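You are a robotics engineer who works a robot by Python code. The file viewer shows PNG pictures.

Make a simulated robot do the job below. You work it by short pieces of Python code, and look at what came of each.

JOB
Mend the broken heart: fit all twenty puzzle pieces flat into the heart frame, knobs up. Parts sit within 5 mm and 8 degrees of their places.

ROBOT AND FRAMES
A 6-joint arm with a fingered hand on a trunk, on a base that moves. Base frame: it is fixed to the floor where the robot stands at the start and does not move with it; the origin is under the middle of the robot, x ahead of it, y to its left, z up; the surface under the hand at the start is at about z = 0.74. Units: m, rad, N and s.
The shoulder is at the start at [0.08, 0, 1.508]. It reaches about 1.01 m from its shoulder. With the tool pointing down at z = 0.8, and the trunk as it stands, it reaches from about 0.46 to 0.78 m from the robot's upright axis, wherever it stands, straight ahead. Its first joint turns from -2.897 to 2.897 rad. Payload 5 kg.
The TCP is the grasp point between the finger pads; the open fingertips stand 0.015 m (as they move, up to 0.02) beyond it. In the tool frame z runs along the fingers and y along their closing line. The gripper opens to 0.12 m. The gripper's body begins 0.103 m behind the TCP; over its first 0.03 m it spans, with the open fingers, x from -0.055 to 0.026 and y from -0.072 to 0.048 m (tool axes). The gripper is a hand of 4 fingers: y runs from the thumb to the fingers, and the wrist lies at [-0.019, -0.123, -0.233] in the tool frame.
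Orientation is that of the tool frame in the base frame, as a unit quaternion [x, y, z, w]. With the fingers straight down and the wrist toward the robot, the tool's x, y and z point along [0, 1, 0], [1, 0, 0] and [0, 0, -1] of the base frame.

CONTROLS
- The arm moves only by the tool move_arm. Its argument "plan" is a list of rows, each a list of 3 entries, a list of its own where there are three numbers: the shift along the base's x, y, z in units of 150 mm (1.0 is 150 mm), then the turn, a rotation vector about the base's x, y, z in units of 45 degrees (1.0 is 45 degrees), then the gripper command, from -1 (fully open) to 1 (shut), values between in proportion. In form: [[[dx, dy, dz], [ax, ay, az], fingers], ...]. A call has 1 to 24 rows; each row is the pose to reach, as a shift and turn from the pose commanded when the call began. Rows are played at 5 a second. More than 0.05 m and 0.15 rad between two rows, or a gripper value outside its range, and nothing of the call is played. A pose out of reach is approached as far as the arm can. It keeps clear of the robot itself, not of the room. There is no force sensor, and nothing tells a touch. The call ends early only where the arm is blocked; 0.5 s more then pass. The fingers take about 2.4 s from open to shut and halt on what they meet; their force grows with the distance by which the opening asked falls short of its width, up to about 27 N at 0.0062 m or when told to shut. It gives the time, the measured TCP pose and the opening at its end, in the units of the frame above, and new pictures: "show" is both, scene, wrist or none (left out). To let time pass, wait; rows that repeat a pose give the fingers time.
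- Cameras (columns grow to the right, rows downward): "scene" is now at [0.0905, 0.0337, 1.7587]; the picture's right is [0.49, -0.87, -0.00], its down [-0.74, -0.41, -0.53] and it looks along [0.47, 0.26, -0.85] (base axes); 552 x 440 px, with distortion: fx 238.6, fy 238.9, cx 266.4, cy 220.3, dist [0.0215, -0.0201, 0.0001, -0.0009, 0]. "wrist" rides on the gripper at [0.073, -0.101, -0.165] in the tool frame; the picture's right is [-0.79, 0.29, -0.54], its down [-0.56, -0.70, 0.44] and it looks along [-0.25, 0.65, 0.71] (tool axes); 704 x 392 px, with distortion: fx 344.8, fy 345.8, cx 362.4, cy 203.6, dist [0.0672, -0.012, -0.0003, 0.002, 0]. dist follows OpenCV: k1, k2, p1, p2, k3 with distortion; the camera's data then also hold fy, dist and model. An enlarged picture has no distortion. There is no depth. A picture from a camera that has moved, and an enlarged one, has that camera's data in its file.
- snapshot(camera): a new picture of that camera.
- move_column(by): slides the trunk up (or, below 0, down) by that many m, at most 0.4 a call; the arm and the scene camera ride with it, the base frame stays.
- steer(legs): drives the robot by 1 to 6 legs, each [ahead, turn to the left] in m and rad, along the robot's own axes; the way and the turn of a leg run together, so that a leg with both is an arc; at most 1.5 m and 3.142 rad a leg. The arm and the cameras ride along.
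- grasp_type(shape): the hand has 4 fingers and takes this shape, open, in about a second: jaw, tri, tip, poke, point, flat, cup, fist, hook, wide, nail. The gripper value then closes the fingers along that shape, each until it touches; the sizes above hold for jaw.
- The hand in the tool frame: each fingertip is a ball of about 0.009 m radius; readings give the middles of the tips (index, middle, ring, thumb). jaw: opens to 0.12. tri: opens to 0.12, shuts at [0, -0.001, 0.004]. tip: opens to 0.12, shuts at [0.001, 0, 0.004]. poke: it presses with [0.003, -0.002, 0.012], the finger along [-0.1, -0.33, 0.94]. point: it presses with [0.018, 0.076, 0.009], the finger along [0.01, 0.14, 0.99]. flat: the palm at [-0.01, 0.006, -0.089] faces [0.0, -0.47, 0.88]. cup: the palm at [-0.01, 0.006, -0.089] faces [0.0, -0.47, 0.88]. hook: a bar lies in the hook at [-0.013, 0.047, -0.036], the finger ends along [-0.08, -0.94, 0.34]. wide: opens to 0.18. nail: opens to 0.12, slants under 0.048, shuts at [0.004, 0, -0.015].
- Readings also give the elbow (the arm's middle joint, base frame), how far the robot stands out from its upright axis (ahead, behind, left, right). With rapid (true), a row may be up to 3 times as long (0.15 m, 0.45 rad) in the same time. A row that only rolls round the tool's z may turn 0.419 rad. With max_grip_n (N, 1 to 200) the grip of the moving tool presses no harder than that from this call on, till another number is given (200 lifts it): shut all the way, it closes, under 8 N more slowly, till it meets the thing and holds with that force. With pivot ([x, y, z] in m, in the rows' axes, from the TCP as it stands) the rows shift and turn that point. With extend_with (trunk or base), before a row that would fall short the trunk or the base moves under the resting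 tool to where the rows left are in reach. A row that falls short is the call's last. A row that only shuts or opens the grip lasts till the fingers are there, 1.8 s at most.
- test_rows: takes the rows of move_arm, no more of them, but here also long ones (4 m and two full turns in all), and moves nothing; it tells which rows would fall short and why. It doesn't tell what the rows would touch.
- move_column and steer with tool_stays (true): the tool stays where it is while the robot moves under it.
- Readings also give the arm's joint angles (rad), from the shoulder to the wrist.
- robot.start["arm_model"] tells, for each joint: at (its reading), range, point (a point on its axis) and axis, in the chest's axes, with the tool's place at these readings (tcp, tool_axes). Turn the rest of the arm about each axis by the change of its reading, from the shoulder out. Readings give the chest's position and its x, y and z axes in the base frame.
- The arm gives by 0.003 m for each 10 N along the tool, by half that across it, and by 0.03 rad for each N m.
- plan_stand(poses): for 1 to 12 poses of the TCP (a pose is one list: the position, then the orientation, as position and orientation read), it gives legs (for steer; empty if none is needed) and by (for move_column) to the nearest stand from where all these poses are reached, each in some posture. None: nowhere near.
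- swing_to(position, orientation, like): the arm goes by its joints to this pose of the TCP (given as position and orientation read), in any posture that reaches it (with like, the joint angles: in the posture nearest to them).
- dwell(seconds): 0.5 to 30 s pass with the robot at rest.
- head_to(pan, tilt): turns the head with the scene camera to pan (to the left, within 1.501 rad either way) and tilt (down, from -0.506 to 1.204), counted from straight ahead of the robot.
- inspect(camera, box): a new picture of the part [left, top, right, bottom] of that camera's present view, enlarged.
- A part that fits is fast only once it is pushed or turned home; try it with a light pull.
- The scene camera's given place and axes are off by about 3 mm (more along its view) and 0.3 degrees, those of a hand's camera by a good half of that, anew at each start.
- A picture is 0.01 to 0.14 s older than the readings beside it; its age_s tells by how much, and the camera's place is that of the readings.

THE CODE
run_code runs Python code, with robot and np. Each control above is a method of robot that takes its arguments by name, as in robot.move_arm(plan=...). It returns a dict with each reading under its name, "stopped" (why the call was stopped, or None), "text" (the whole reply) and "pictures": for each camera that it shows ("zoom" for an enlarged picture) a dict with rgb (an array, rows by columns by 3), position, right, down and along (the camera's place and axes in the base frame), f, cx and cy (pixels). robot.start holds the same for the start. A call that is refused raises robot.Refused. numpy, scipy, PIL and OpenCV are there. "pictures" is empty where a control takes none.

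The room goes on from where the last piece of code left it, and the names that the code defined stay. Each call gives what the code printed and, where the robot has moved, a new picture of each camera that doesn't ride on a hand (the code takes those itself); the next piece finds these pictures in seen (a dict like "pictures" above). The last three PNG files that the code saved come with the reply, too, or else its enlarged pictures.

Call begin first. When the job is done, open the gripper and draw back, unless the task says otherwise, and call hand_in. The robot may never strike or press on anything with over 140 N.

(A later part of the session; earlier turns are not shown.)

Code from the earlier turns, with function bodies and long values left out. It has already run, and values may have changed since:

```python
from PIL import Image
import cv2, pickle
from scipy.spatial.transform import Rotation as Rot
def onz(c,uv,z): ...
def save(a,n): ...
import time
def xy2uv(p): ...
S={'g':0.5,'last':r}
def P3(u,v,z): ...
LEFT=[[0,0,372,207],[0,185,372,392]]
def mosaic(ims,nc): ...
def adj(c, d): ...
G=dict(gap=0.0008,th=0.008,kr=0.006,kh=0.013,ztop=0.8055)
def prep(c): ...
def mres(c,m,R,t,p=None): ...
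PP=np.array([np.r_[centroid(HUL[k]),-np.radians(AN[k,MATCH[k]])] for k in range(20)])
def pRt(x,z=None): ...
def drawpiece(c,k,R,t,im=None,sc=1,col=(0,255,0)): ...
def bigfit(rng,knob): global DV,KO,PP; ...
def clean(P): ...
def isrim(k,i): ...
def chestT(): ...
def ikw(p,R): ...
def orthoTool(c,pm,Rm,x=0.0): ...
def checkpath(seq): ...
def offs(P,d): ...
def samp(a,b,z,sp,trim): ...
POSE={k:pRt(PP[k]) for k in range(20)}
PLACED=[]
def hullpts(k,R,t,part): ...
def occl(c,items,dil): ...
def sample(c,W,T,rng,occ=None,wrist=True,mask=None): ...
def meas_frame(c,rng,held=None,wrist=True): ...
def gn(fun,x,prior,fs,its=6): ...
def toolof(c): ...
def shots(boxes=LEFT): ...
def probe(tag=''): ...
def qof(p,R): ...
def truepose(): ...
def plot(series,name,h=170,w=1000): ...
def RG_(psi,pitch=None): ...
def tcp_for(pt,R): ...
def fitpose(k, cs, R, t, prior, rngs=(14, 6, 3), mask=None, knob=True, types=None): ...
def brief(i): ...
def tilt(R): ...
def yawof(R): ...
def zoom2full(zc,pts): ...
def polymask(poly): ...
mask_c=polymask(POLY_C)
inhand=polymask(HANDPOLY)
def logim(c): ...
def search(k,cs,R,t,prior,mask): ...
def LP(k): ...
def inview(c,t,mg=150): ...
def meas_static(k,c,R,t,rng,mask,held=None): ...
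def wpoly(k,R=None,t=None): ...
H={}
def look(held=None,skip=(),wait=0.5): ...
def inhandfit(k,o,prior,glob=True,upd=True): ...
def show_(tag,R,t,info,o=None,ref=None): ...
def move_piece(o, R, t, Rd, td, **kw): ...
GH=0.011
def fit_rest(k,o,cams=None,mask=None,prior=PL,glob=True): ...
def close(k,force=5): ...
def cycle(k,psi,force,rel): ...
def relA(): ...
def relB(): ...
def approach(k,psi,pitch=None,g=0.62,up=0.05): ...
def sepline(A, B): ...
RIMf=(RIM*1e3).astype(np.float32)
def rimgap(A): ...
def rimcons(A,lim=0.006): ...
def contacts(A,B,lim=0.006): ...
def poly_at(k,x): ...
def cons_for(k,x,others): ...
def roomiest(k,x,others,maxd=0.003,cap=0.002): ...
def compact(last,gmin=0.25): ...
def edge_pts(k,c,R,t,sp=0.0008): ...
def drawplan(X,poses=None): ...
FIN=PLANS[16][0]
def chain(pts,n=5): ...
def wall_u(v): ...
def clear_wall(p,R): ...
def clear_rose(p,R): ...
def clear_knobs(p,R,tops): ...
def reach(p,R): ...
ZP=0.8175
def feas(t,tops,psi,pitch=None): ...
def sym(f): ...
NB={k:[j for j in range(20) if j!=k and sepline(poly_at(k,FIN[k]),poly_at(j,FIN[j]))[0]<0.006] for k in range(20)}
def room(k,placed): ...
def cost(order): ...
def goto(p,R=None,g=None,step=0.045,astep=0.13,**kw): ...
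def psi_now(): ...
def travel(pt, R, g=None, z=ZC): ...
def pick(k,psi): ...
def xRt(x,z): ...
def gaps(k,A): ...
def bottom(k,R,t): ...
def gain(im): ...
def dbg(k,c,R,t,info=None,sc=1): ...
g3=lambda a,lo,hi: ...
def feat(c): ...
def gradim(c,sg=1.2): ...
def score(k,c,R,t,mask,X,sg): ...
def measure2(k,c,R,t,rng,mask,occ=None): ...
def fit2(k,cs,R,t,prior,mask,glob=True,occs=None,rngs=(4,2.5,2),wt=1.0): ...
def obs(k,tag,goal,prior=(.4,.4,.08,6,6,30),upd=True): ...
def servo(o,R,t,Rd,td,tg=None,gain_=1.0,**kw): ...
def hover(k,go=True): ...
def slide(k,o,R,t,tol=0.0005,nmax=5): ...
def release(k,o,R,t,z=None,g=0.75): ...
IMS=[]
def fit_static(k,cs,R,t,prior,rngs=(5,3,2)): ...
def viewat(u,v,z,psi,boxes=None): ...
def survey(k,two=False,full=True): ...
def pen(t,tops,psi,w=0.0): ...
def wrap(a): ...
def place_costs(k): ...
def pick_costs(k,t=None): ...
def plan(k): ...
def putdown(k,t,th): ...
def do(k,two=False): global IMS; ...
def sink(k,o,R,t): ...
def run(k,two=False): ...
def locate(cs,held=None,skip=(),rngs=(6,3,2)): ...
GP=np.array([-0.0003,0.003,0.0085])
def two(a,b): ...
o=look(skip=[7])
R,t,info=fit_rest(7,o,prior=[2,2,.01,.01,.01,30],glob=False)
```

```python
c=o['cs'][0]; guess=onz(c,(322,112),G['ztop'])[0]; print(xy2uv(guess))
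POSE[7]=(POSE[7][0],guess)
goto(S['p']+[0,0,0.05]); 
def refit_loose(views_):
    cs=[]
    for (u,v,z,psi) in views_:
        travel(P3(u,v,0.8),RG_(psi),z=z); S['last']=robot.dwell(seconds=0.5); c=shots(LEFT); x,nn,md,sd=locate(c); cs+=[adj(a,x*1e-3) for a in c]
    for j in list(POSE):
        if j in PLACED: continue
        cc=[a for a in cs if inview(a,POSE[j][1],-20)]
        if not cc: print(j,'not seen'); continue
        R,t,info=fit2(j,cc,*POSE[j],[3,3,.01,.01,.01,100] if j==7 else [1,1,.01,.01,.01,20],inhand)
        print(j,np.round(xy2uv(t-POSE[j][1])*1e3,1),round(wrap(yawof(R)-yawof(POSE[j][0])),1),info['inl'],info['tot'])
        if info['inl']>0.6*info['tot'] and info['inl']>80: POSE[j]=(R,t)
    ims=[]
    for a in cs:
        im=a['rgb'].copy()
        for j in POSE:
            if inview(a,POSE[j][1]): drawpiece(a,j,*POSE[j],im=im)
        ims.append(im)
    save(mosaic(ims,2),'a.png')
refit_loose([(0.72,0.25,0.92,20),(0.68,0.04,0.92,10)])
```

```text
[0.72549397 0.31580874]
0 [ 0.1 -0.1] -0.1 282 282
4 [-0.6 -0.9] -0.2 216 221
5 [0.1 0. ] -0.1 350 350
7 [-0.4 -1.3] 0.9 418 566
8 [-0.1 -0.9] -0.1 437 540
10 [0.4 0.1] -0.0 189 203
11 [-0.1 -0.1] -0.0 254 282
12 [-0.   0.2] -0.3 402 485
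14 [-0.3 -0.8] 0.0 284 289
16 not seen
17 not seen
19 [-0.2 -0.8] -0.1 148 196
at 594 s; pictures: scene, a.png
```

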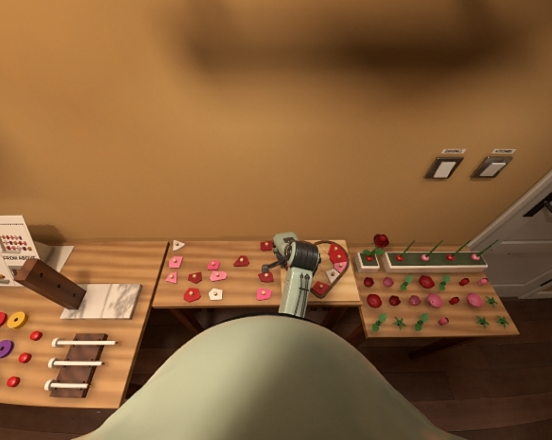

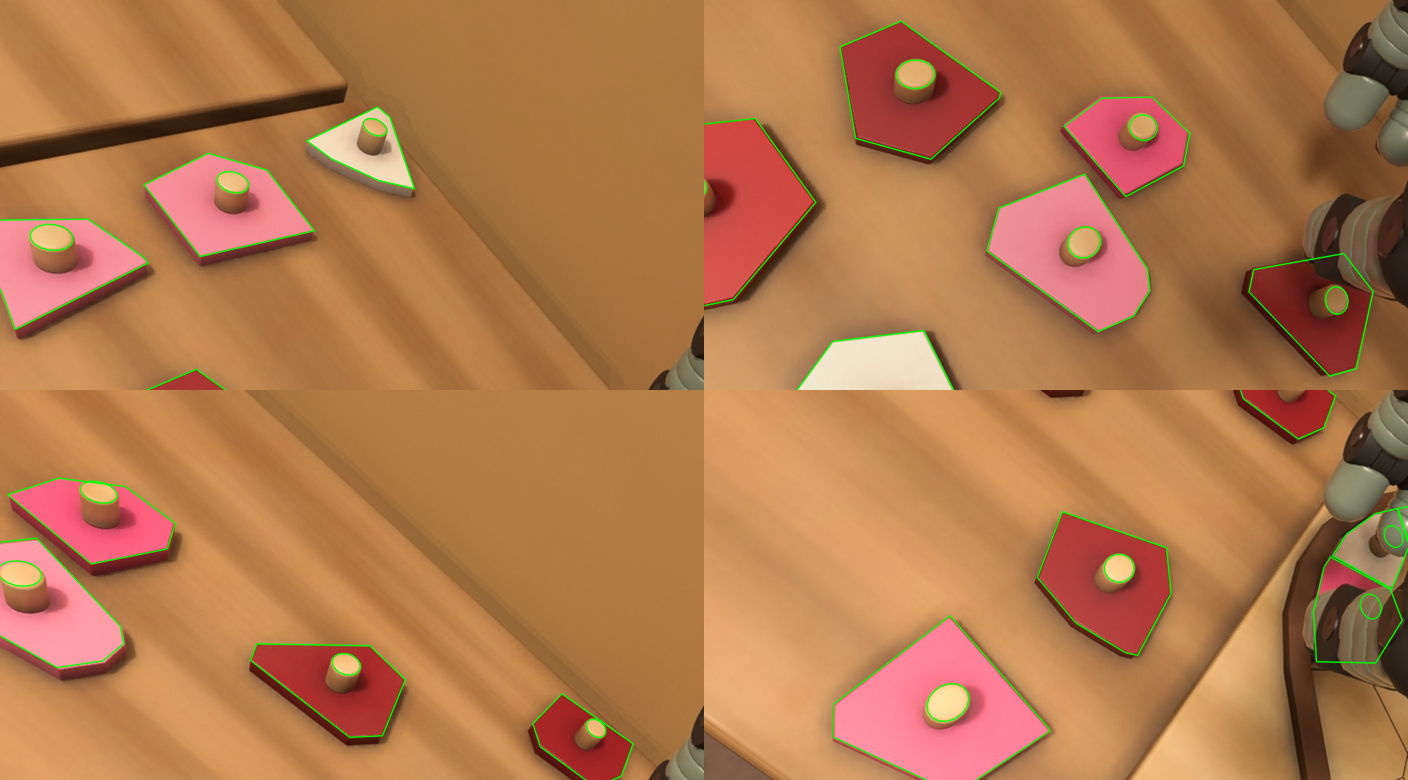

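```python
def approach(k,psi,pitch=None,g=0.62,up=0.05):
    Rg=RG_(psi,pitch); R,t=POSE[k]
    goto(tcp_for(t+[0,0,GH+up],Rg),Rg,g=g); goto(tcp_for(t+[0,0,GH+0.02],Rg),Rg,step=0.02)
    o=look(skip=[k]); R,t,info=fit_rest(k,o,prior=[2.5,2.5,.01,.01,.01,50]); show_('pick %d'%k,R,t,info,o)
    if info['inl']<0.5*info['tot'] or info['inl']<60: IMS.append(dbg(k,o['cs'][0],R,t,info)); H.pop('last',None); raise RuntimeError('poor fit')
    POSE[k]=(R,t)
    e=t+[0,0,GH+0.02]-(o['p']+o['R']@GP); goto(S['p']+e); goto(S['p']+[0,0,-0.0195],step=0.007); zs=0
    for it in range(4):
        o=look(skip=[k]); R,t,info=fit_rest(k,o,[0],mask_c,[.5,.5,.01,.01,.01,5],False)
        e=t+[0,0,GH]-(o['p']+o['R']@GP); et=o['R'].T@e
        if (np.abs(et)<[0.0007,0.0009,0.0007]).all() or it==3: break
        e[2]=max(e[2]*0.8,-0.003-zs); zs+=e[2]
        goto(S['p']+e)
    print('   grasp error',np.round(et*1e3,2))
    return o
two(7,8)
```

```text
piece 7 turn -164 direct [  2.7 110.  -53.8] best place -50 0.7
pick 7 uvz [724.76 315.65 805.47] yaw 164.08 tilt [-0.  0.] inl 208/250 sd [0.09, 0.03, 0.01, 0.01, 0.01, 3.64] cam n913 md0.33 sd0.21
   grasp error [ 0.29 -0.36 -0.4 ]
closed w0.0055 uvz [724.2  317.31 805.54] yaw 164.36 tilt [0.44 1.5 ] inl 105/113 sd [0.08, 0.15, 0.24, 9.15, 16.61, 10.24] cam n847 md0.30 sd0.19
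   tips [0.0122, 0.0121, 0.0032] [-0.0112, 0.0108, 0.0034] [-0.0003, -0.0125, 0.0023] in tool [-0.08  4.24 19.07]
lifted uvz [724.22 317.19 820.41] yaw 164.44 tilt [1.13 2.1 ] inl 110/116 sd [0.09, 0.13, 0.19, 9.19, 15.15, 8.95] cam n906 md0.33 sd0.20
  room 2.50 [ 1.12 -3.98  0.  ]
  psi -54.5
  high err [-0.1  0.9  0.2] yaw 0.37 tilt [-0.2 -1.1] max 1.27 | {'rim': 24.7, 1: 2.1, 15: 3.1, 6: 1.9} | fit 93/117 slip [ 0.1 -0.1  0.   0.7  0.9 -0. ] cam 618/0.22
  hover err [-1.2 -0.5  2. ] yaw -0.45 tilt [-0.3  3.3] max 1.70 | {'rim': 27.1, 1: 3.8, 15: 5.1, 6: 2.1} | fit 108/120 slip [-0.2  0.   0.1 -3.1 -2.   0.4] cam 566/0.21
  hover err [ 0.1 -0.2 -0.4] yaw 0.02 tilt [-0.1  1.7] max 0.48 | {'rim': 25.9, 1: 2.5, 15: 4.8, 6: 2.9} | fit 108/120 slip [-0.   0.   0.  -0.1 -0.   0. ] cam 531/0.21
  hover err [ 0.2  0.3 -0.8] yaw 0.00 tilt [-0.1  0.8] max 0.29 | {'rim': 25.3, 1: 2.3, 15: 4.1, 6: 2.5} | fit 107/119 slip [-0.1  0.   0.  -0.1 -0.1  0. ] cam 532/0.24
  in err [-0.6 -0.   0.9] yaw -2.65 tilt [-0.1  0.8] max 1.87 | {'rim': 26.0, 1: 2.3, 15: 3.9, 6: 1.8} | fit 111/122 slip [ 0.1 -0.1  0.  -0.   0.   2.6] cam 554/0.21
  slide err [-0.1  0.2  0.6] yaw -0.25 tilt [-0.  0.] max 0.36 | {'rim': 22.1, 1: 1.3, 15: -0.1, 6: -0.2} | fit 66/122 slip [ 0.   0.   0.  -0.1 -0.   0. ] cam 336/0.29
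  down err [ 0.9 -3.5 -0.1] yaw -0.09 tilt [ 0.2 -1.7] max 3.44 | {'rim': 24.4, 1: 1.5, 15: 3.6, 6: 2.7} | fit 74/88 slip [-1.6  3.5 -0.4  1.4  0.8 -0.2] cam 239/0.35
  opened 0.0146 [0.0107, 0.0172, 0.0051] [-0.0115, 0.0159, 0.0038] [-0.0002, -0.0168, 0.0033]
  survey (516, np.float64(0.18), np.float64(0.2)) 1: off [0.7 0.1] yaw 0.1 moved 0.4 fit 132/133; 15: off [-0.   0.9] yaw -0.3 moved 1.6 fit 119/127; 6: off [-0.4  0.7] yaw 0.3 moved 1.1 fit 105/143; 7: off [-0.3  0.5] yaw 0.6 moved 0.1 fit 152/159 | free fit dz -1.54 tilt [ 0.36 -0.39] {'rim': 22.0, 1: 0.9, 15: 0.4, 6: 0.7}
piece 8 turn 102 direct [  2.1 -65.   37.4] best place -10 0.0
pick 8 uvz [741.4  197.42 805.47] yaw -102.66 tilt [0. 0.] inl 310/390 sd [0.03, 0.03, 0.01, 0.01, 0.01, 1.48] cam n101 md0.11 sd0.55
   grasp error [ 0.42 -0.31  0.18]
closed w0.0026 uvz [742.32 196.86 805.25] yaw -103.15 tilt [0.88 1.16] inl 185/195 sd [0.04, 0.12, 0.22, 6.71, 6.44, 2.95] cam n111 md0.31 sd0.56
   tips [0.0122, 0.0129, 0.0055] [-0.0127, 0.005, 0.0036] [0.0004, -0.0121, 0.0026] in tool [ 1.63  3.67 19.9 ]
lifted uvz [743.   197.84 821.11] yaw -102.76 tilt [-0.23 -0.03] inl 176/197 sd [0.04, 0.1, 0.18, 7.37, 6.13, 2.88] cam n128 md0.27 sd0.56
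  room 1.67 [ 2.08  4.   -0.43]
  psi 37.4
  high err [-2.4 -0.8  0.2] yaw 0.42 tilt [ 2.5 -0.5] max 3.07 | {'rim': 2.2, 13: -0.4, 18: 1.5} | fit 160/198 slip [ 0.2 -0.2  0.2  1.5  2.  -0.5] cam 903/0.21
  hover err [0.1 0.5 2.2] yaw -0.05 tilt [ 0.4 -0.2] max 0.54 | {'rim': 5.1, 13: 1.5, 18: 2.1} | fit 166/198 slip [ 0.  -0.   0.   0.1  0.1 -0. ] cam 881/0.20
  enter err [ 0.2  0.4 -0.1] yaw -0.07 tilt [ 0.4 -0.2] max 0.47 | {'rim': 5.0, 13: 1.6, 18: 2.0} | fit 169/198 slip [-0.  0.  0.  0.  0. -0.] cam 877/0.20
  enter err [1.2 0.3 0.2] yaw -0.01 tilt [ 0.5 -0.2] max 1.22 | {'rim': 5.7, 13: 2.6, 18: 1.7} | fit 169/198 slip [-0.  0.  0.  0.  0. -0.] cam 850/0.20
  enter err [ 0.1  0.3 -0.2] yaw -0.11 tilt [ 0.7 -0.3] max 0.35 | {'rim': 4.8, 13: 1.5, 18: 1.9} | fit 156/198 slip [ 0.1 -0.1  0.   0.2  0.1  0.1] cam 833/0.20
  in err [ 1.8  0.4 -0.4] yaw -0.15 tilt [-1.6  1.7] max 2.08 | {'rim': 6.2, 13: 3.4, 18: 1.3} | fit 141/195 slip [-0.7  1.5  0.3 -0.7 -2.9 -0.1] cam 774/0.20
  slide err [ 0.5  0.5 -0.7] yaw 0.08 tilt [-0.9  0.7] max 0.77 | {'rim': 0.8, 13: 0.7, 18: -0.8} | fit 101/195 slip [-0.1  0.   0.  -0.1 -0.1  0.4] cam 686/0.20
  slide err [-0.2  0.1  0. ] yaw -0.53 tilt [-0.5  0.1] max 0.45 | {'rim': 0.1, 13: -0.1, 18: -0.7} | fit 109/195 slip [ 0.2  0.4 -0.  -0.4  0.3  0.6] cam 687/0.20
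  down err [ 0.3 -0.2 -0.3] yaw -0.25 tilt [-0.6  0.1] max 0.59 | {'rim': 0.3, 13: 0.6, 18: -1.1} | fit 103/195 slip [-0.3  0.   0.  -0.1 -0.  -0.3] cam 672/0.20
  opened 0.0166 [0.0107, 0.0165, 0.0045] [-0.0108, 0.0169, 0.0038] [-0.0001, -0.0185, 0.0035]
  survey (1369, np.float64(0.19), np.float64(0.17)) 1: off [1.  0.3] yaw 0.1 moved 0.3 fit 136/136; 15: off [0.2 1.1] yaw -0.2 moved 0.3 fit 123/123; 13: off [-0.8  0.4] yaw 0.2 moved 1.2 fit 93/107; 18: off [-0.4 -0.3] yaw -0.0 moved 1.1 fit 125/129; 7: off [0.  0.5] yaw 0.8 moved 0.3 fit 145/147; 8: off [-0.8  0.5] yaw -0.2 moved 1.2 fit 106/177 | free fit dz -2.52 tilt [ 0.73 -0.56] {'rim': -0.1, 13: 0.1, 18: 1.1}
282.3388936519623
at 669 s; pictures: scene, b.png, a.png
```

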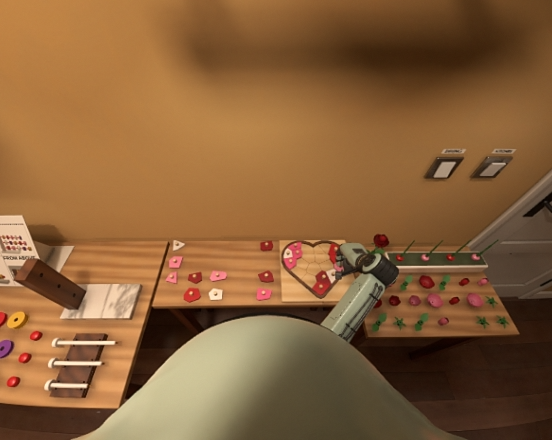

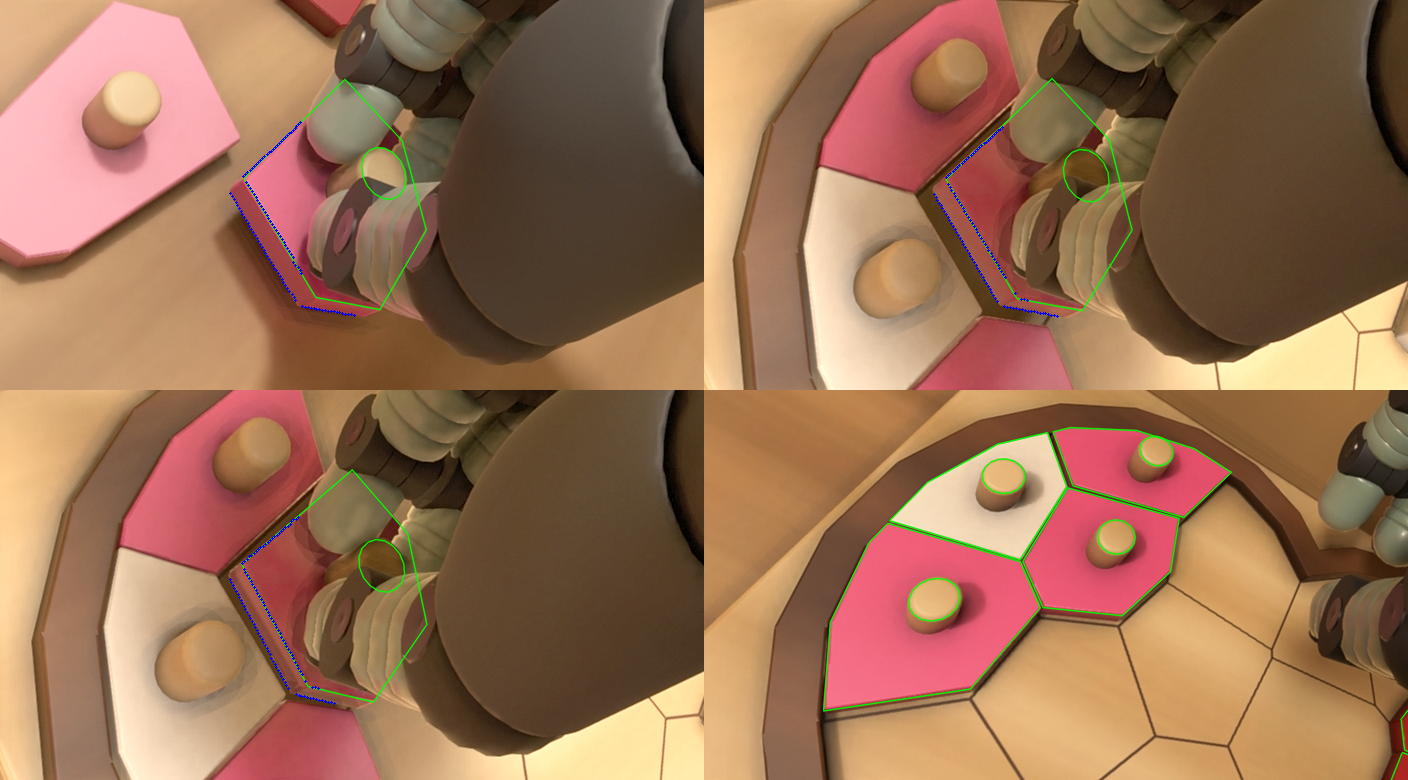

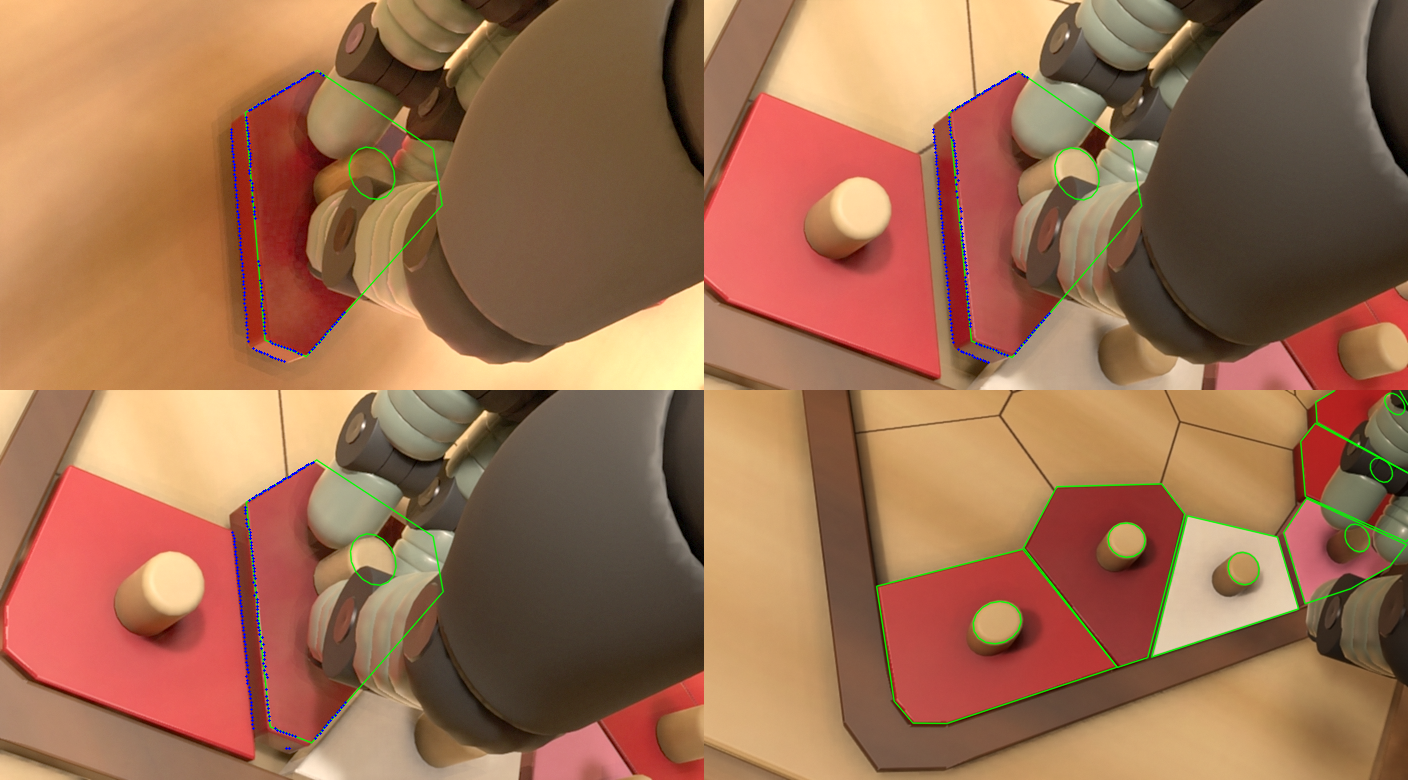

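```python
_edge_pts0=edge_pts
def inconvex(P,Q,mg):
    e=np.roll(P,-1,0)-P; e/=np.linalg.norm(e,axis=1)[:,None]; n=np.c_[e[:,1],-e[:,0]]
    return (Q@n.T-(P*n).sum(1)).max(1)<mg
def edge_pts(k,c,R,t,sp=0.0008):
    E=_edge_pts0(k,c,R,t,sp)
    if len(E)==0 or xy2uv(t)[1]>0.045 or t[2]>ZP+0.03: return E
    W=E[:,:3]@R.T+t; C=c['position']; at=lambda z:(W+(C-W)*((z-W[:,2])/(C[2]-W[:,2]))[:,None])[:,:2]
    hid=np.zeros(len(E),bool); low=(E[:,6]==2)&(W[:,2]<ZP+0.0015)
    for j in PLACED:
        if j==k or np.linalg.norm(POSE[j][1]-t)>0.09: continue
        hid|=low&inconvex(wpoly(j),at(ZP),0.0012)
        for z in (ZP+0.002,ZP+0.009,ZP+0.016): hid|=(W[:,2]<z)&(np.linalg.norm(at(z)-POSE[j][1][:2],axis=1)<0.0075)
    if low.any():
        Q=at(ZP-0.001); hid[low]|=np.array([cv2.pointPolygonTest(RIMf,(float(q[0]*1e3),float(q[1]*1e3)),True)<0.5 for q in Q[low]])
    return E[~hid]
def obs(k,tag,goal,prior=(.4,.4,.08,6,6,30),upd=True):
    o=look(k); t_old=H['t'].copy(); R_old=H['R'].copy(); R,t,info=inhandfit(k,o,prior,upd=False)
    if info['inl']<0.55*info['tot']:
        R_,t_,i_=inhandfit(k,o,(.8,.8,.2,25,25,50),upd=False)
        if i_['inl']>info['inl']*1.3 and i_['inl']>0.65*i_['tot']: R,t,info=R_,t_,i_
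    Rn,tn=o['R'].T@R,o['R'].T@(t-o['p'])
    if upd and info['inl']>0.45*info['tot']: H['R'],H['t']=Rn,tn
    Rd,td=goal; B=bottom(k,R,t); e=np.linalg.norm((B-bottom(k,Rd,td))[:,:2],axis=1).max(); d=t-td
    info['slip']=np.r_[(tn-t_old)*1e3,np.degrees(Rot.from_matrix(Rn@R_old.T).as_rotvec())]
    print('  %s err %s yaw %.2f tilt %s max %.2f | %s | fit %d/%d slip %s cam %d/%.2f'%(tag,np.round(np.r_[xy2uv(d),d[2]]*1e3,1),(yawof(R)-yawof(Rd)+180)%360-180,np.round(tilt(R),1),e*1e3,gaps(k,B[:,:2]) if xy2uv(t)[1]<0.05 else '',info['inl'],info['tot'],np.round(info['slip'],1),o['n'],o['sd'][:3].max()))
    H['last']=(o,R,t,info); return o,R,t,info,e
two(5,14)
```

```text
piece 5 turn -129 direct [  1.5  85.  -43.8] best place -10 0.0
pick 5 uvz [740.73 478.16 805.47] yaw 129.01 tilt [ 0. -0.] inl 352/384 sd [0.03, 0.03, 0.01, 0.01, 0.01, 1.85] cam n219 md0.20 sd0.36
   grasp error [-0.15 -0.21 -0.2 ]
closed w0.0024 uvz [740.06 478.24 805.57] yaw 130.01 tilt [ 0.46 -0.6 ] inl 225/235 sd [0.04, 0.1, 0.19, 4.14, 4.07, 2.03] cam n210 md0.16 sd0.33
   tips [0.0113, 0.0108, 0.0046] [-0.0107, 0.01, 0.0048] [-0.0006, -0.0128, 0.0038] in tool [-1.000e-02  2.790e+00  1.964e+01]
lifted uvz [739.35 476.93 820.22] yaw 128.80 tilt [ 0.4  -0.67] inl 219/241 sd [0.04, 0.09, 0.16, 4.15, 4.1, 2.05] cam n214 md0.22 sd0.36
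  room 1.59 [ 3.9  4.  -0. ]
  psi -43.9
  high err [-1.2 -0.7 -0.4] yaw 0.06 tilt [-0.1 -0.6] max 1.38 | {'rim': 1.1, 13: 4.5, 8: 1.2} | fit 226/233 slip [0.4 0.4 0.1 0.  0.7 0.3] cam 1172/0.16
  hover err [-0.1  0.3  1.9] yaw -0.43 tilt [-0.2 -0.1] max 0.58 | {'rim': 1.2, 13: 5.8, 8: 1.9} | fit 232/233 slip [ 0. -0. -0.  0. -0. -0.] cam 1065/0.15
  enter err [-0.1  0.3  0.1] yaw -0.40 tilt [-0.1 -0.1] max 0.57 | {'rim': 1.1, 13: 5.8, 8: 1.9} | fit 230/233 slip [ 0.  0.  0. -0. -0. -0.] cam 1060/0.15
  enter err [-0.1  1.2  0.2] yaw -0.39 tilt [-0.2 -0.1] max 1.49 | {'rim': 0.5, 13: 6.5, 8: 2.9} | fit 227/231 slip [-0.  0.  0. -0. -0.  0.] cam 1041/0.15
  enter err [ 0.2 -0.5  0.5] yaw 0.10 tilt [-0.2 -0.1] max 0.54 | {'rim': 2.0, 13: 5.5, 8: 1.1} | fit 231/232 slip [-0.  0. -0. -0.  0.  0.] cam 1050/0.15
  in err [ 0.4 -0.6 -0.2] yaw 0.09 tilt [-0.3 -0. ] max 0.77 | {'rim': 2.3, 13: 5.6, 8: 0.9} | fit 212/230 slip [ 0.   0.  -0.  -0.1 -0.   0. ] cam 1033/0.15
  slide err [0.4 1.  0.4] yaw 0.09 tilt [-0.3  0.2] max 1.11 | {'rim': -0.3, 13: 1.4, 8: 0.5} | fit 162/164 slip [-0.1  0.  -0.  -0.2 -0.2 -0. ] cam 1009/0.15
  slide err [-0.1 -0.7 -0.4] yaw 0.08 tilt [-0.3  0.2] max 0.79 | {'rim': 0.6, 13: -0.2, 8: -1.1} | fit 162/164 slip [ 0.1 -0.   0.   0.   0.   0. ] cam 1011/0.15
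  down err [-0.5 -0.7  0.2] yaw 0.08 tilt [-0.4  0.5] max 0.93 | {'rim': 0.3, 13: -0.4, 8: -1.1} | fit 159/161 slip [ 0.1  0.3 -0.  -0.2 -0.1  0. ] cam 1015/0.15
  opened 0.0146 [0.0111, 0.0174, 0.005] [-0.0105, 0.0158, 0.0051] [0.0001, -0.018, 0.0049]
  survey (1314, np.float64(0.17), np.float64(0.21)) 8: off [-0.  -0.7] yaw -0.4 moved 1.5 fit 131/163; 5: off [-0.6 -0.6] yaw 0.0 moved 0.3 fit 132/187 | free fit dz -0.68 tilt [0.61 1.84] {'rim': 0.1, 13: -0.3, 8: 0.4}
piece 14 turn 155 direct [1.e+08] best place -10 0.0
  stage at 0.72 0.2 psi 70 -55 then 70 -10
pick 14 uvz [672.74  94.03 805.47] yaw -154.64 tilt [0. 0.] inl 302/372 sd [0.02, 0.03, 0.01, 0.01, 0.01, 1.68] cam n951 md0.27 sd0.20
   grasp error [0.36 0.33 0.5 ]
closed w0.0036 uvz [673.8   93.51 805.51] yaw -155.68 tilt [-0.44  0.34] inl 169/205 sd [0.08, 0.09, 0.21, 5.47, 7.79, 2.54] cam n783 md0.28 sd0.19
   tips [0.0119, 0.008, 0.0047] [-0.012, 0.0114, 0.0062] [-0.0004, -0.0129, 0.0026] in tool [-1.04  3.03 19.86]
lifted uvz [673.91  93.32 819.07] yaw -155.88 tilt [-1.13  0.95] inl 167/206 sd [0.07, 0.08, 0.18, 5.63, 7.6, 2.59] cam n885 md0.24 sd0.19
  high err [-3.6  1.5 15.8] yaw 0.23 tilt [ 0.6 -0.6] max 4.16 |  | fit 186/206 slip [-0.1 -0.   0.2  0.8  0.  -0.2] cam 121/0.57
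  low err [ 0.4 -1.9  2.1] yaw 0.38 tilt [ 0.3 -0.2] max 2.07 |  | fit 196/206 slip [ 0.  -0.   0.   0.  -0.1 -0. ] cam 94/0.58
  down err [ 0.9 -0.3 -0.8] yaw 0.04 tilt [ 0.2 -0.1] max 0.94 |  | fit 196/206 slip [-0.   0.   0.  -0.  -0.1  0. ] cam 88/0.58
  opened 0.0144 [0.0118, 0.0143, 0.0047] [-0.0113, 0.016, 0.004] [0.0, -0.0211, 0.0049]
piece 14 turn -80 direct [  0.4  50.  -30.4] best place -10 0.0
pick 14 uvz [721.58 199.71 805.47] yaw 80.87 tilt [-0. -0.] inl 294/356 sd [0.03, 0.04, 0.01, 0.01, 0.01, 2.21] cam n924 md0.24 sd0.19
   grasp error [-0.04  0.38  0.53]
closed w0.0042 uvz [722.14 199.59 805.6 ] yaw 80.39 tilt [ 0.61 -0.96] inl 143/175 sd [0.1, 0.09, 0.22, 6.2, 7.72, 4.17] cam n807 md0.24 sd0.19
   tips [0.0113, 0.0097, 0.0052] [-0.0107, 0.0113, 0.0037] [0.0002, -0.013, 0.0032] in tool [-0.68  3.37 19.94]
lifted uvz [722.01 199.57 818.95] yaw 80.06 tilt [ 0.5 -1. ] inl 137/175 sd [0.09, 0.08, 0.18, 5.96, 7.58, 4.02] cam n839 md0.26 sd0.20
  room 2.50 [-3.61 -3.48  0.  ]
  psi -29.7
  high err [0.  1.9 1.1] yaw -0.25 tilt [0.5 0.5] max 1.94 | {'rim': 3.5, 1: 2.9, 7: 0.7} | fit 121/175 slip [-0.   0.1 -0.   0.2 -0.5  0.5] cam 500/0.22
  hover err [-1.4 -2.3  2.3] yaw -0.20 tilt [0.7 0.1] max 2.78 | {'rim': 2.3, 1: 7.2, 7: 4.1} | fit 118/174 slip [-0.   0.   0.   0.2 -0.2 -0.1] cam 511/0.21
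  hover err [-0.4  0.8 -0.9] yaw -0.41 tilt [0.8 0.2] max 1.18 | {'rim': 3.3, 1: 4.1, 7: 1.6} | fit 123/175 slip [-0.  -0.   0.  -0.1 -0.2  0.2] cam 503/0.21
  in err [-0.3  1.1 -0.3] yaw -0.95 tilt [0.5 0.4] max 1.66 | {'rim': 3.3, 1: 3.7, 7: 1.3} | fit 135/149 slip [ 0.3 -0.3  0.  -0.2 -0.1  0.5] cam 474/0.20
  slide err [-0.2 -0.5 -0.8] yaw 0.81 tilt [-0.1  0.4] max 1.00 | {'rim': -0.3, 1: 1.5, 7: 2.3} | fit 98/112 slip [ 0.1  0.1 -0.  -0.2  0.2 -0.3] cam 440/0.26
  slide err [-0.4  0.5  0.4] yaw -0.13 tilt [0.  0.5] max 0.64 | {'rim': 0.5, 1: 1.0, 7: 1.2} | fit 110/112 slip [-0.  -0.1  0.  -0.1 -0.  -0.1] cam 410/0.27
  down err [ 0.2  0.5 -0.4] yaw 1.04 tilt [-0.1  0.3] max 0.95 | {'rim': -0.1, 1: 0.4, 7: 1.5} | fit 60/109 slip [ 0.2  0.4 -0.   0.   0.2 -1.2] cam 416/0.27
  opened 0.014 [0.0116, 0.0162, 0.0051] [-0.0109, 0.0164, 0.0043] [-0.0002, -0.0194, 0.0041]
  survey (1012, np.float64(0.29), np.float64(0.2)) 1: off [0.8 0.3] yaw 0.1 moved 0.3 fit 194/196; 15: off [-0.  1.] yaw -0.1 moved 0.3 fit 160/174; 6: off [-0.5  0.8] yaw 0.4 moved 0.4 fit 92/124; 7: off [-0.3  0.5] yaw 0.7 moved 0.4 fit 144/161; 14: off [-0.4  0.4] yaw 0.8 moved 0.9 fit 126/178 | free fit dz 0.27 tilt [ 1.78 -0.14] {'rim': 0.5, 1: 0.6, 7: 1.5}
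361.5067915916443
at 767 s; pictures: scene, b.png, a.png
```

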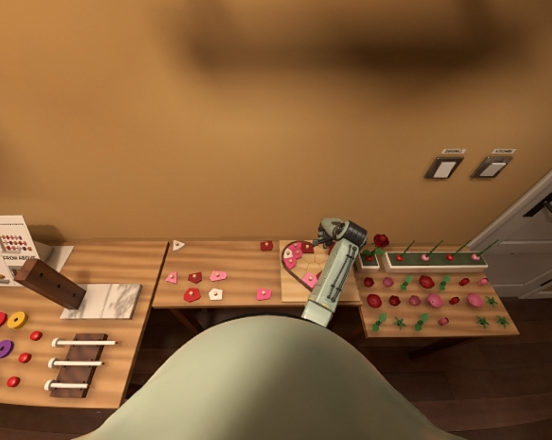

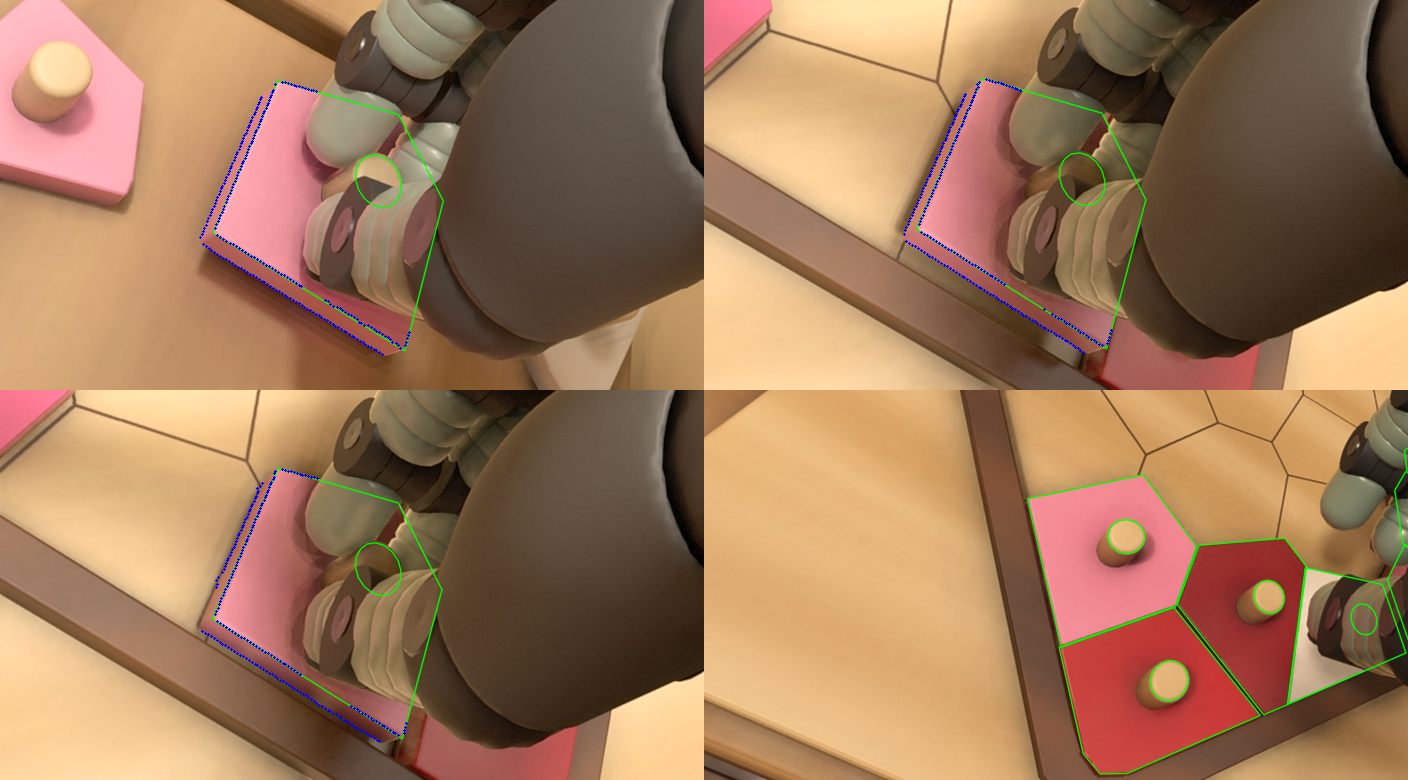

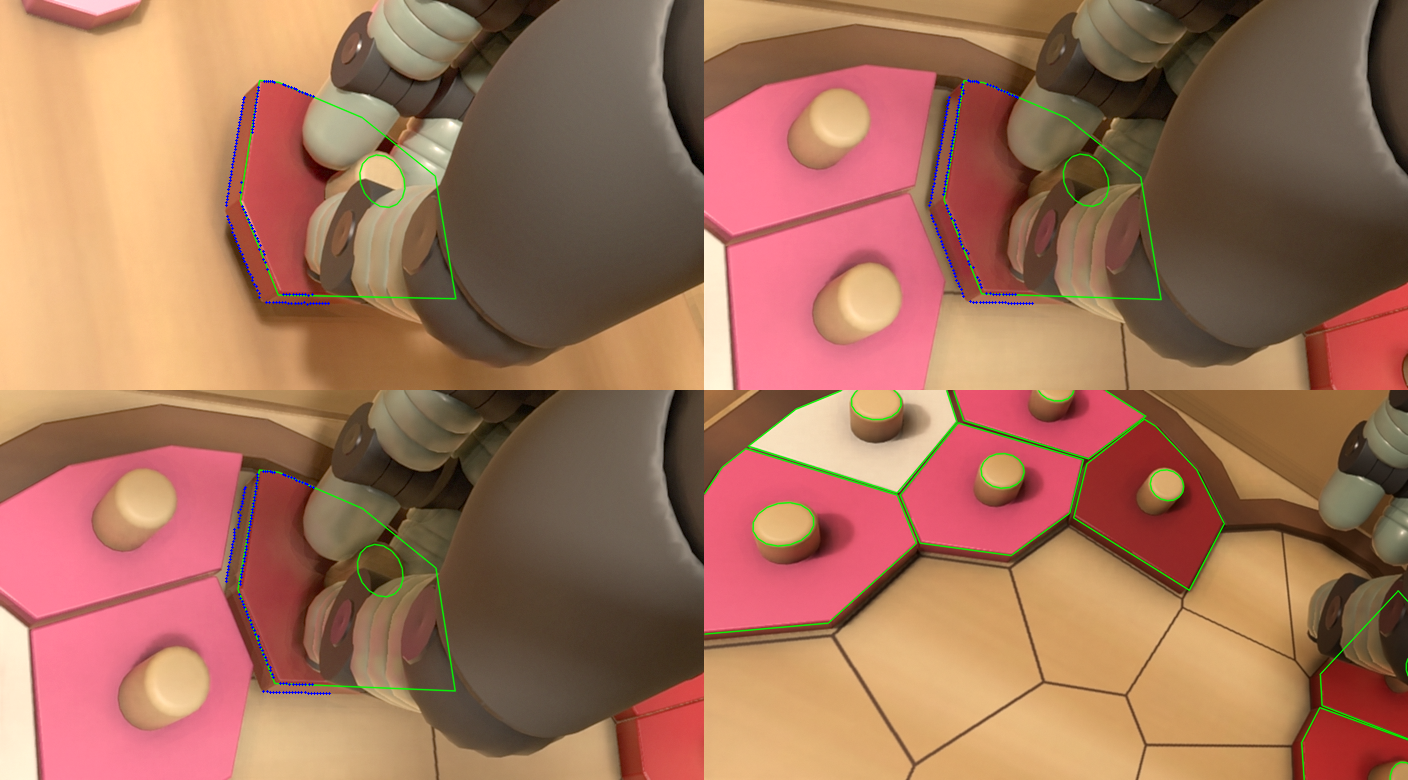

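```python
def update(cs,which=None,verbose=True):
    out=[]
    for rep in range(2):
        for j in (which or PLACED):
            if j not in PLACED: continue
            R,t,info=fit_static(j,cs,*POSE[j],[.7,.7,.01,.01,.01,15],rngs=(5,3,2) if rep==0 else (2,))
            okk=info['inl']>60 and max(info['sd'][:2])<0.25; mv=np.linalg.norm(t-POSE[j][1])*1e3
            if okk: POSE[j]=(R,t)
            if rep==0: out.append('%d: %s %.1f mv%.1f %d/%d%s'%(j,np.round(xy2uv(t[:2]-FIN[j][:2])*1e3,1),yawof(R)-np.degrees(FIN[j][2]),mv,info['inl'],info['tot'],'' if okk else ' ?'))
    if verbose: print('  neighbours','; '.join(out))
def presurvey(k):
    u,v=xy2uv(FIN[k][:2])
    cs,q=viewat(min(u+0.02,0.785),max(v-0.09,-0.235),0.94,0); c2,q2=viewat(min(u+0.06,0.79),max(v-0.07,-0.2),0.95,35)
    update(cs+c2,NB[k]); H['sv']=cs+c2
    x,cl=roomiest(k,FIN[k],{j:wpoly(j) for j in PLACED},0.004,0.0025); print('  room for',k,round(cl*1e3,2),q,q2); return cl
def go(*ks):
    t0=time.time()
    for i,k in enumerate(ks):
        if presurvey(k)<0.0011: print('too tight'); break
        if not run(k): break
        if i<len(ks)-1: save(np.array(Image.open('a.png')),'b.png')
    print(time.time()-t0)
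go(4,19)
```

```text
neighbours 3: [-0.3  0.3] 0.3 mv0.1 215/219; 8: [ 0.2 -0.9] -0.3 mv0.2 193/305; 9: [0.4 1. ] 0.6 mv0.2 228/345; 18: [-0.3 -0.3] -0.0 mv0.1 195/242
  room for 4 1.81 (1417, np.float64(0.21), np.float64(0.21)) (1605, np.float64(0.23), np.float64(0.22))
piece 4 turn 13 direct [  1.4 -55.  -42.2] best place -10 0.0
pick 4 uvz [820.79  94.02 805.47] yaw -12.65 tilt [0. 0.] inl 309/336 sd [0.03, 0.03, 0.01, 0.01, 0.01, 1.72] cam n0 md0.00 sd1.00
   grasp error [-0.17 -0.09  0.36]
closed w0.0017 uvz [822.08  92.36 805.42] yaw -13.39 tilt [0.41 0.73] inl 149/153 sd [0.06, 0.11, 0.22, 7.83, 7.98, 4.16] cam n0 md0.00 sd1.00
   tips [0.0104, 0.0095, 0.0056] [-0.0112, 0.0108, 0.0054] [-0.0002, -0.0126, 0.0038] in tool [-0.93  3.91 19.94]
lifted uvz [819.79  91.58 819.07] yaw -12.26 tilt [0.81 0.85] inl 144/154 sd [0.06, 0.1, 0.18, 8.1, 7.89, 4.0] cam n0 md0.00 sd1.00
  room 1.81 [0.75 4.   0.  ]
  psi -42.5
  high err [-0.7  2.1  0.4] yaw 2.37 tilt [-0.8 -2.1] max 3.66 | {'rim': 36.0, 9: 4.2, 3: 5.8, 18: 4.3, 8: -0.0} | fit 134/157 slip [ 0.4 -0.2  0.1  0.7  2.4 -2.3] cam 991/0.17
  hover err [-0.2 -0.4  1.7] yaw -0.28 tilt [-0.5 -0.5] max 0.55 | {'rim': 33.9, 9: 1.5, 3: 3.4, 18: 4.4, 8: 1.9} | fit 139/158 slip [ 0.1  0.1  0.  -0.1  0.1  0.3] cam 878/0.15
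  enter err [-0.1  0.5 -0.1] yaw -0.19 tilt [-0.7 -0.5] max 0.67 | {'rim': 34.7, 9: 2.3, 3: 4.4, 18: 4.8, 8: 1.6} | fit 138/158 slip [ 0.  -0.   0.  -0.1  0.1 -0.1] cam 860/0.15
  enter err [-1.2 -0.6  0.1] yaw -0.10 tilt [-0.7 -0.6] max 1.24 | {'rim': 33.2, 9: 1.9, 3: 3.2, 18: 3.5, 8: 1.0} | fit 138/143 slip [-0.1 -0.1  0.   0.1  0.1 -0.1] cam 845/0.15
  enter err [-1.1 -0.5 -0.7] yaw -0.12 tilt [-0.7 -0.8] max 1.17 | {'rim': 33.3, 9: 1.9, 3: 3.2, 18: 3.6, 8: 1.1} | fit 134/145 slip [ 0.  -0.   0.   0.1  0.1  0. ] cam 824/0.15
  in err [-0.8 -0.7  0.5] yaw 1.49 tilt [-0.5 -1.1] max 1.73 | {'rim': 33.7, 9: 1.7, 3: 3.0, 18: 3.4, 8: 1.1} | fit 101/143 slip [-0.3 -0.1 -0.   0.3  0.2 -1.6] cam 778/0.15
  slide err [ 0.4 -0.3 -0.3] yaw 0.29 tilt [-0.  -0.4] max 0.62 | {'rim': 30.6, 9: -0.9, 3: -0.2, 18: 2.0, 8: 2.0} | fit 103/143 slip [ 0.1 -0.  -0.   0.2  0.1 -0.1] cam 752/0.14
  down err [-0.5 -0.3 -0.2] yaw -0.48 tilt [-0.  -0.6] max 0.80 | {'rim': 29.9, 9: -0.7, 3: -0.4, 18: 1.1, 8: 1.2} | fit 116/142 slip [ 0.   0.  -0.   0.2  0.1  0.8] cam 786/0.14
  opened 0.0178 [0.0111, 0.0164, 0.0044] [-0.0126, 0.0166, 0.0058] [0.0014, -0.0182, 0.0034]
  survey (1420, np.float64(0.3), np.float64(0.19)) 2: off [0.9 0.7] yaw 0.6 moved 0.4 fit 165/168; 9: off [ 0.8 -0.1] yaw 0.5 moved 1.2 fit 90/131; 3: off [-0.2 -0.3] yaw -0.3 moved 0.6 fit 108/108; 7: off [-0.   0.6] yaw 0.5 moved 0.3 fit 131/135; 8: off [-0.6  0. ] yaw 0.1 moved 1.1 fit 97/122; 14: off [0.1 0.8] yaw -0.8 moved 0.6 fit 134/180; 4: off [-1.4  2.3] yaw -0.3 moved 0.3 fit 98/156 | free fit dz -0.18 tilt [ 1.83 -0.1 ] {'rim': 31.1, 9: 3.2, 3: 2.6, 18: 1.3, 8: 0.4}
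  neighbours 5: [-0.4 -0.5] 0.1 mv0.2 216/262; 6: [-0.5  0.7] 0.5 mv0.1 303/388
  room for 19 2.04 (1419, np.float64(0.24), np.float64(0.25)) (1233, np.float64(0.18), np.float64(0.25))
piece 19 turn 144 direct [  5.7 -75.   69.3] best place -10 0.0
  stage at 0.72 0.2 psi -45 79 then -30 -10
pick 19 uvz [600.12 104.8  805.47] yaw -144.52 tilt [-0. -0.] inl 313/342 sd [0.03, 0.03, 0.01, 0.01, 0.01, 1.94] cam n238 md0.15 sd0.54
   grasp error [-0.13 -0.38 -0.26]
closed w0.0042 uvz [602.46 103.36 805.64] yaw -144.90 tilt [ 0.48 -0.01] inl 133/155 sd [0.1, 0.11, 0.23, 7.35, 9.9, 5.73] cam n152 md0.12 sd0.55
   tips [0.0111, 0.0115, 0.0054] [-0.012, 0.011, 0.0038] [0.0003, -0.0116, 0.0028] in tool [-0.26  4.66 18.92]
lifted uvz [602.   103.94 819.49] yaw -144.78 tilt [ 0.38 -0.76] inl 136/156 sd [0.09, 0.1, 0.18, 7.49, 8.33, 5.3] cam n221 md0.14 sd0.54
  high err [-1.6 -1.5 15.3] yaw 0.74 tilt [ 1.3 -0.1] max 2.67 |  | fit 144/157 slip [-0.1 -0.6  0.1 -0.2  1.4 -0.8] cam 972/0.24
  low err [-0.3 -0.4  2.5] yaw 1.26 tilt [0.2 0.1] max 1.21 |  | fit 101/158 slip [ 0.4  0.  -0.   0.2  0.1 -1. ] cam 884/0.23
  down err [ 0.3 -0.2  0.9] yaw -0.93 tilt [0.5 0.2] max 0.86 |  | fit 116/157 slip [-0.2 -0.  -0.   0.1  0.2  0.9] cam 875/0.23
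  opened 0.0148 [0.011, 0.0167, 0.0054] [-0.0122, 0.0173, 0.0049] [-0.0001, -0.0178, 0.0026]
piece 19 turn 20 direct [  0.3 -15.    4.7] best place -10 0.0
pick 19 uvz [720.46 198.69 805.47] yaw -20.56 tilt [-0.  0.] inl 354/362 sd [0.03, 0.03, 0.01, 0.01, 0.01, 1.34] cam n191 md0.23 sd0.28
   grasp error [-0.27  0.19  0.29]
closed w0.0189 uvz [720.74 198.73 805.49] yaw -20.71 tilt [0.04 0.48] inl 159/180 sd [0.18, 0.08, 0.25, 10.86, 10.88, 7.86] cam n191 md0.29 sd0.22
   tips [0.0111, 0.0161, 0.0044] [-0.0109, 0.0174, 0.004] [0.0014, -0.0144, 0.0019] in tool [-0.7   3.67 19.09]
lifted uvz [720.34 198.81 819.79] yaw -19.43 tilt [0.61 0.59] inl 48/180 sd [0.19, 0.16, 0.19, 15.14, 14.26, 10.32] cam n188 md0.35 sd0.25
FAILED RuntimeError('bad hold')
285.47423481941223
at 857 s; pictures: scene, b.png, a.png
```

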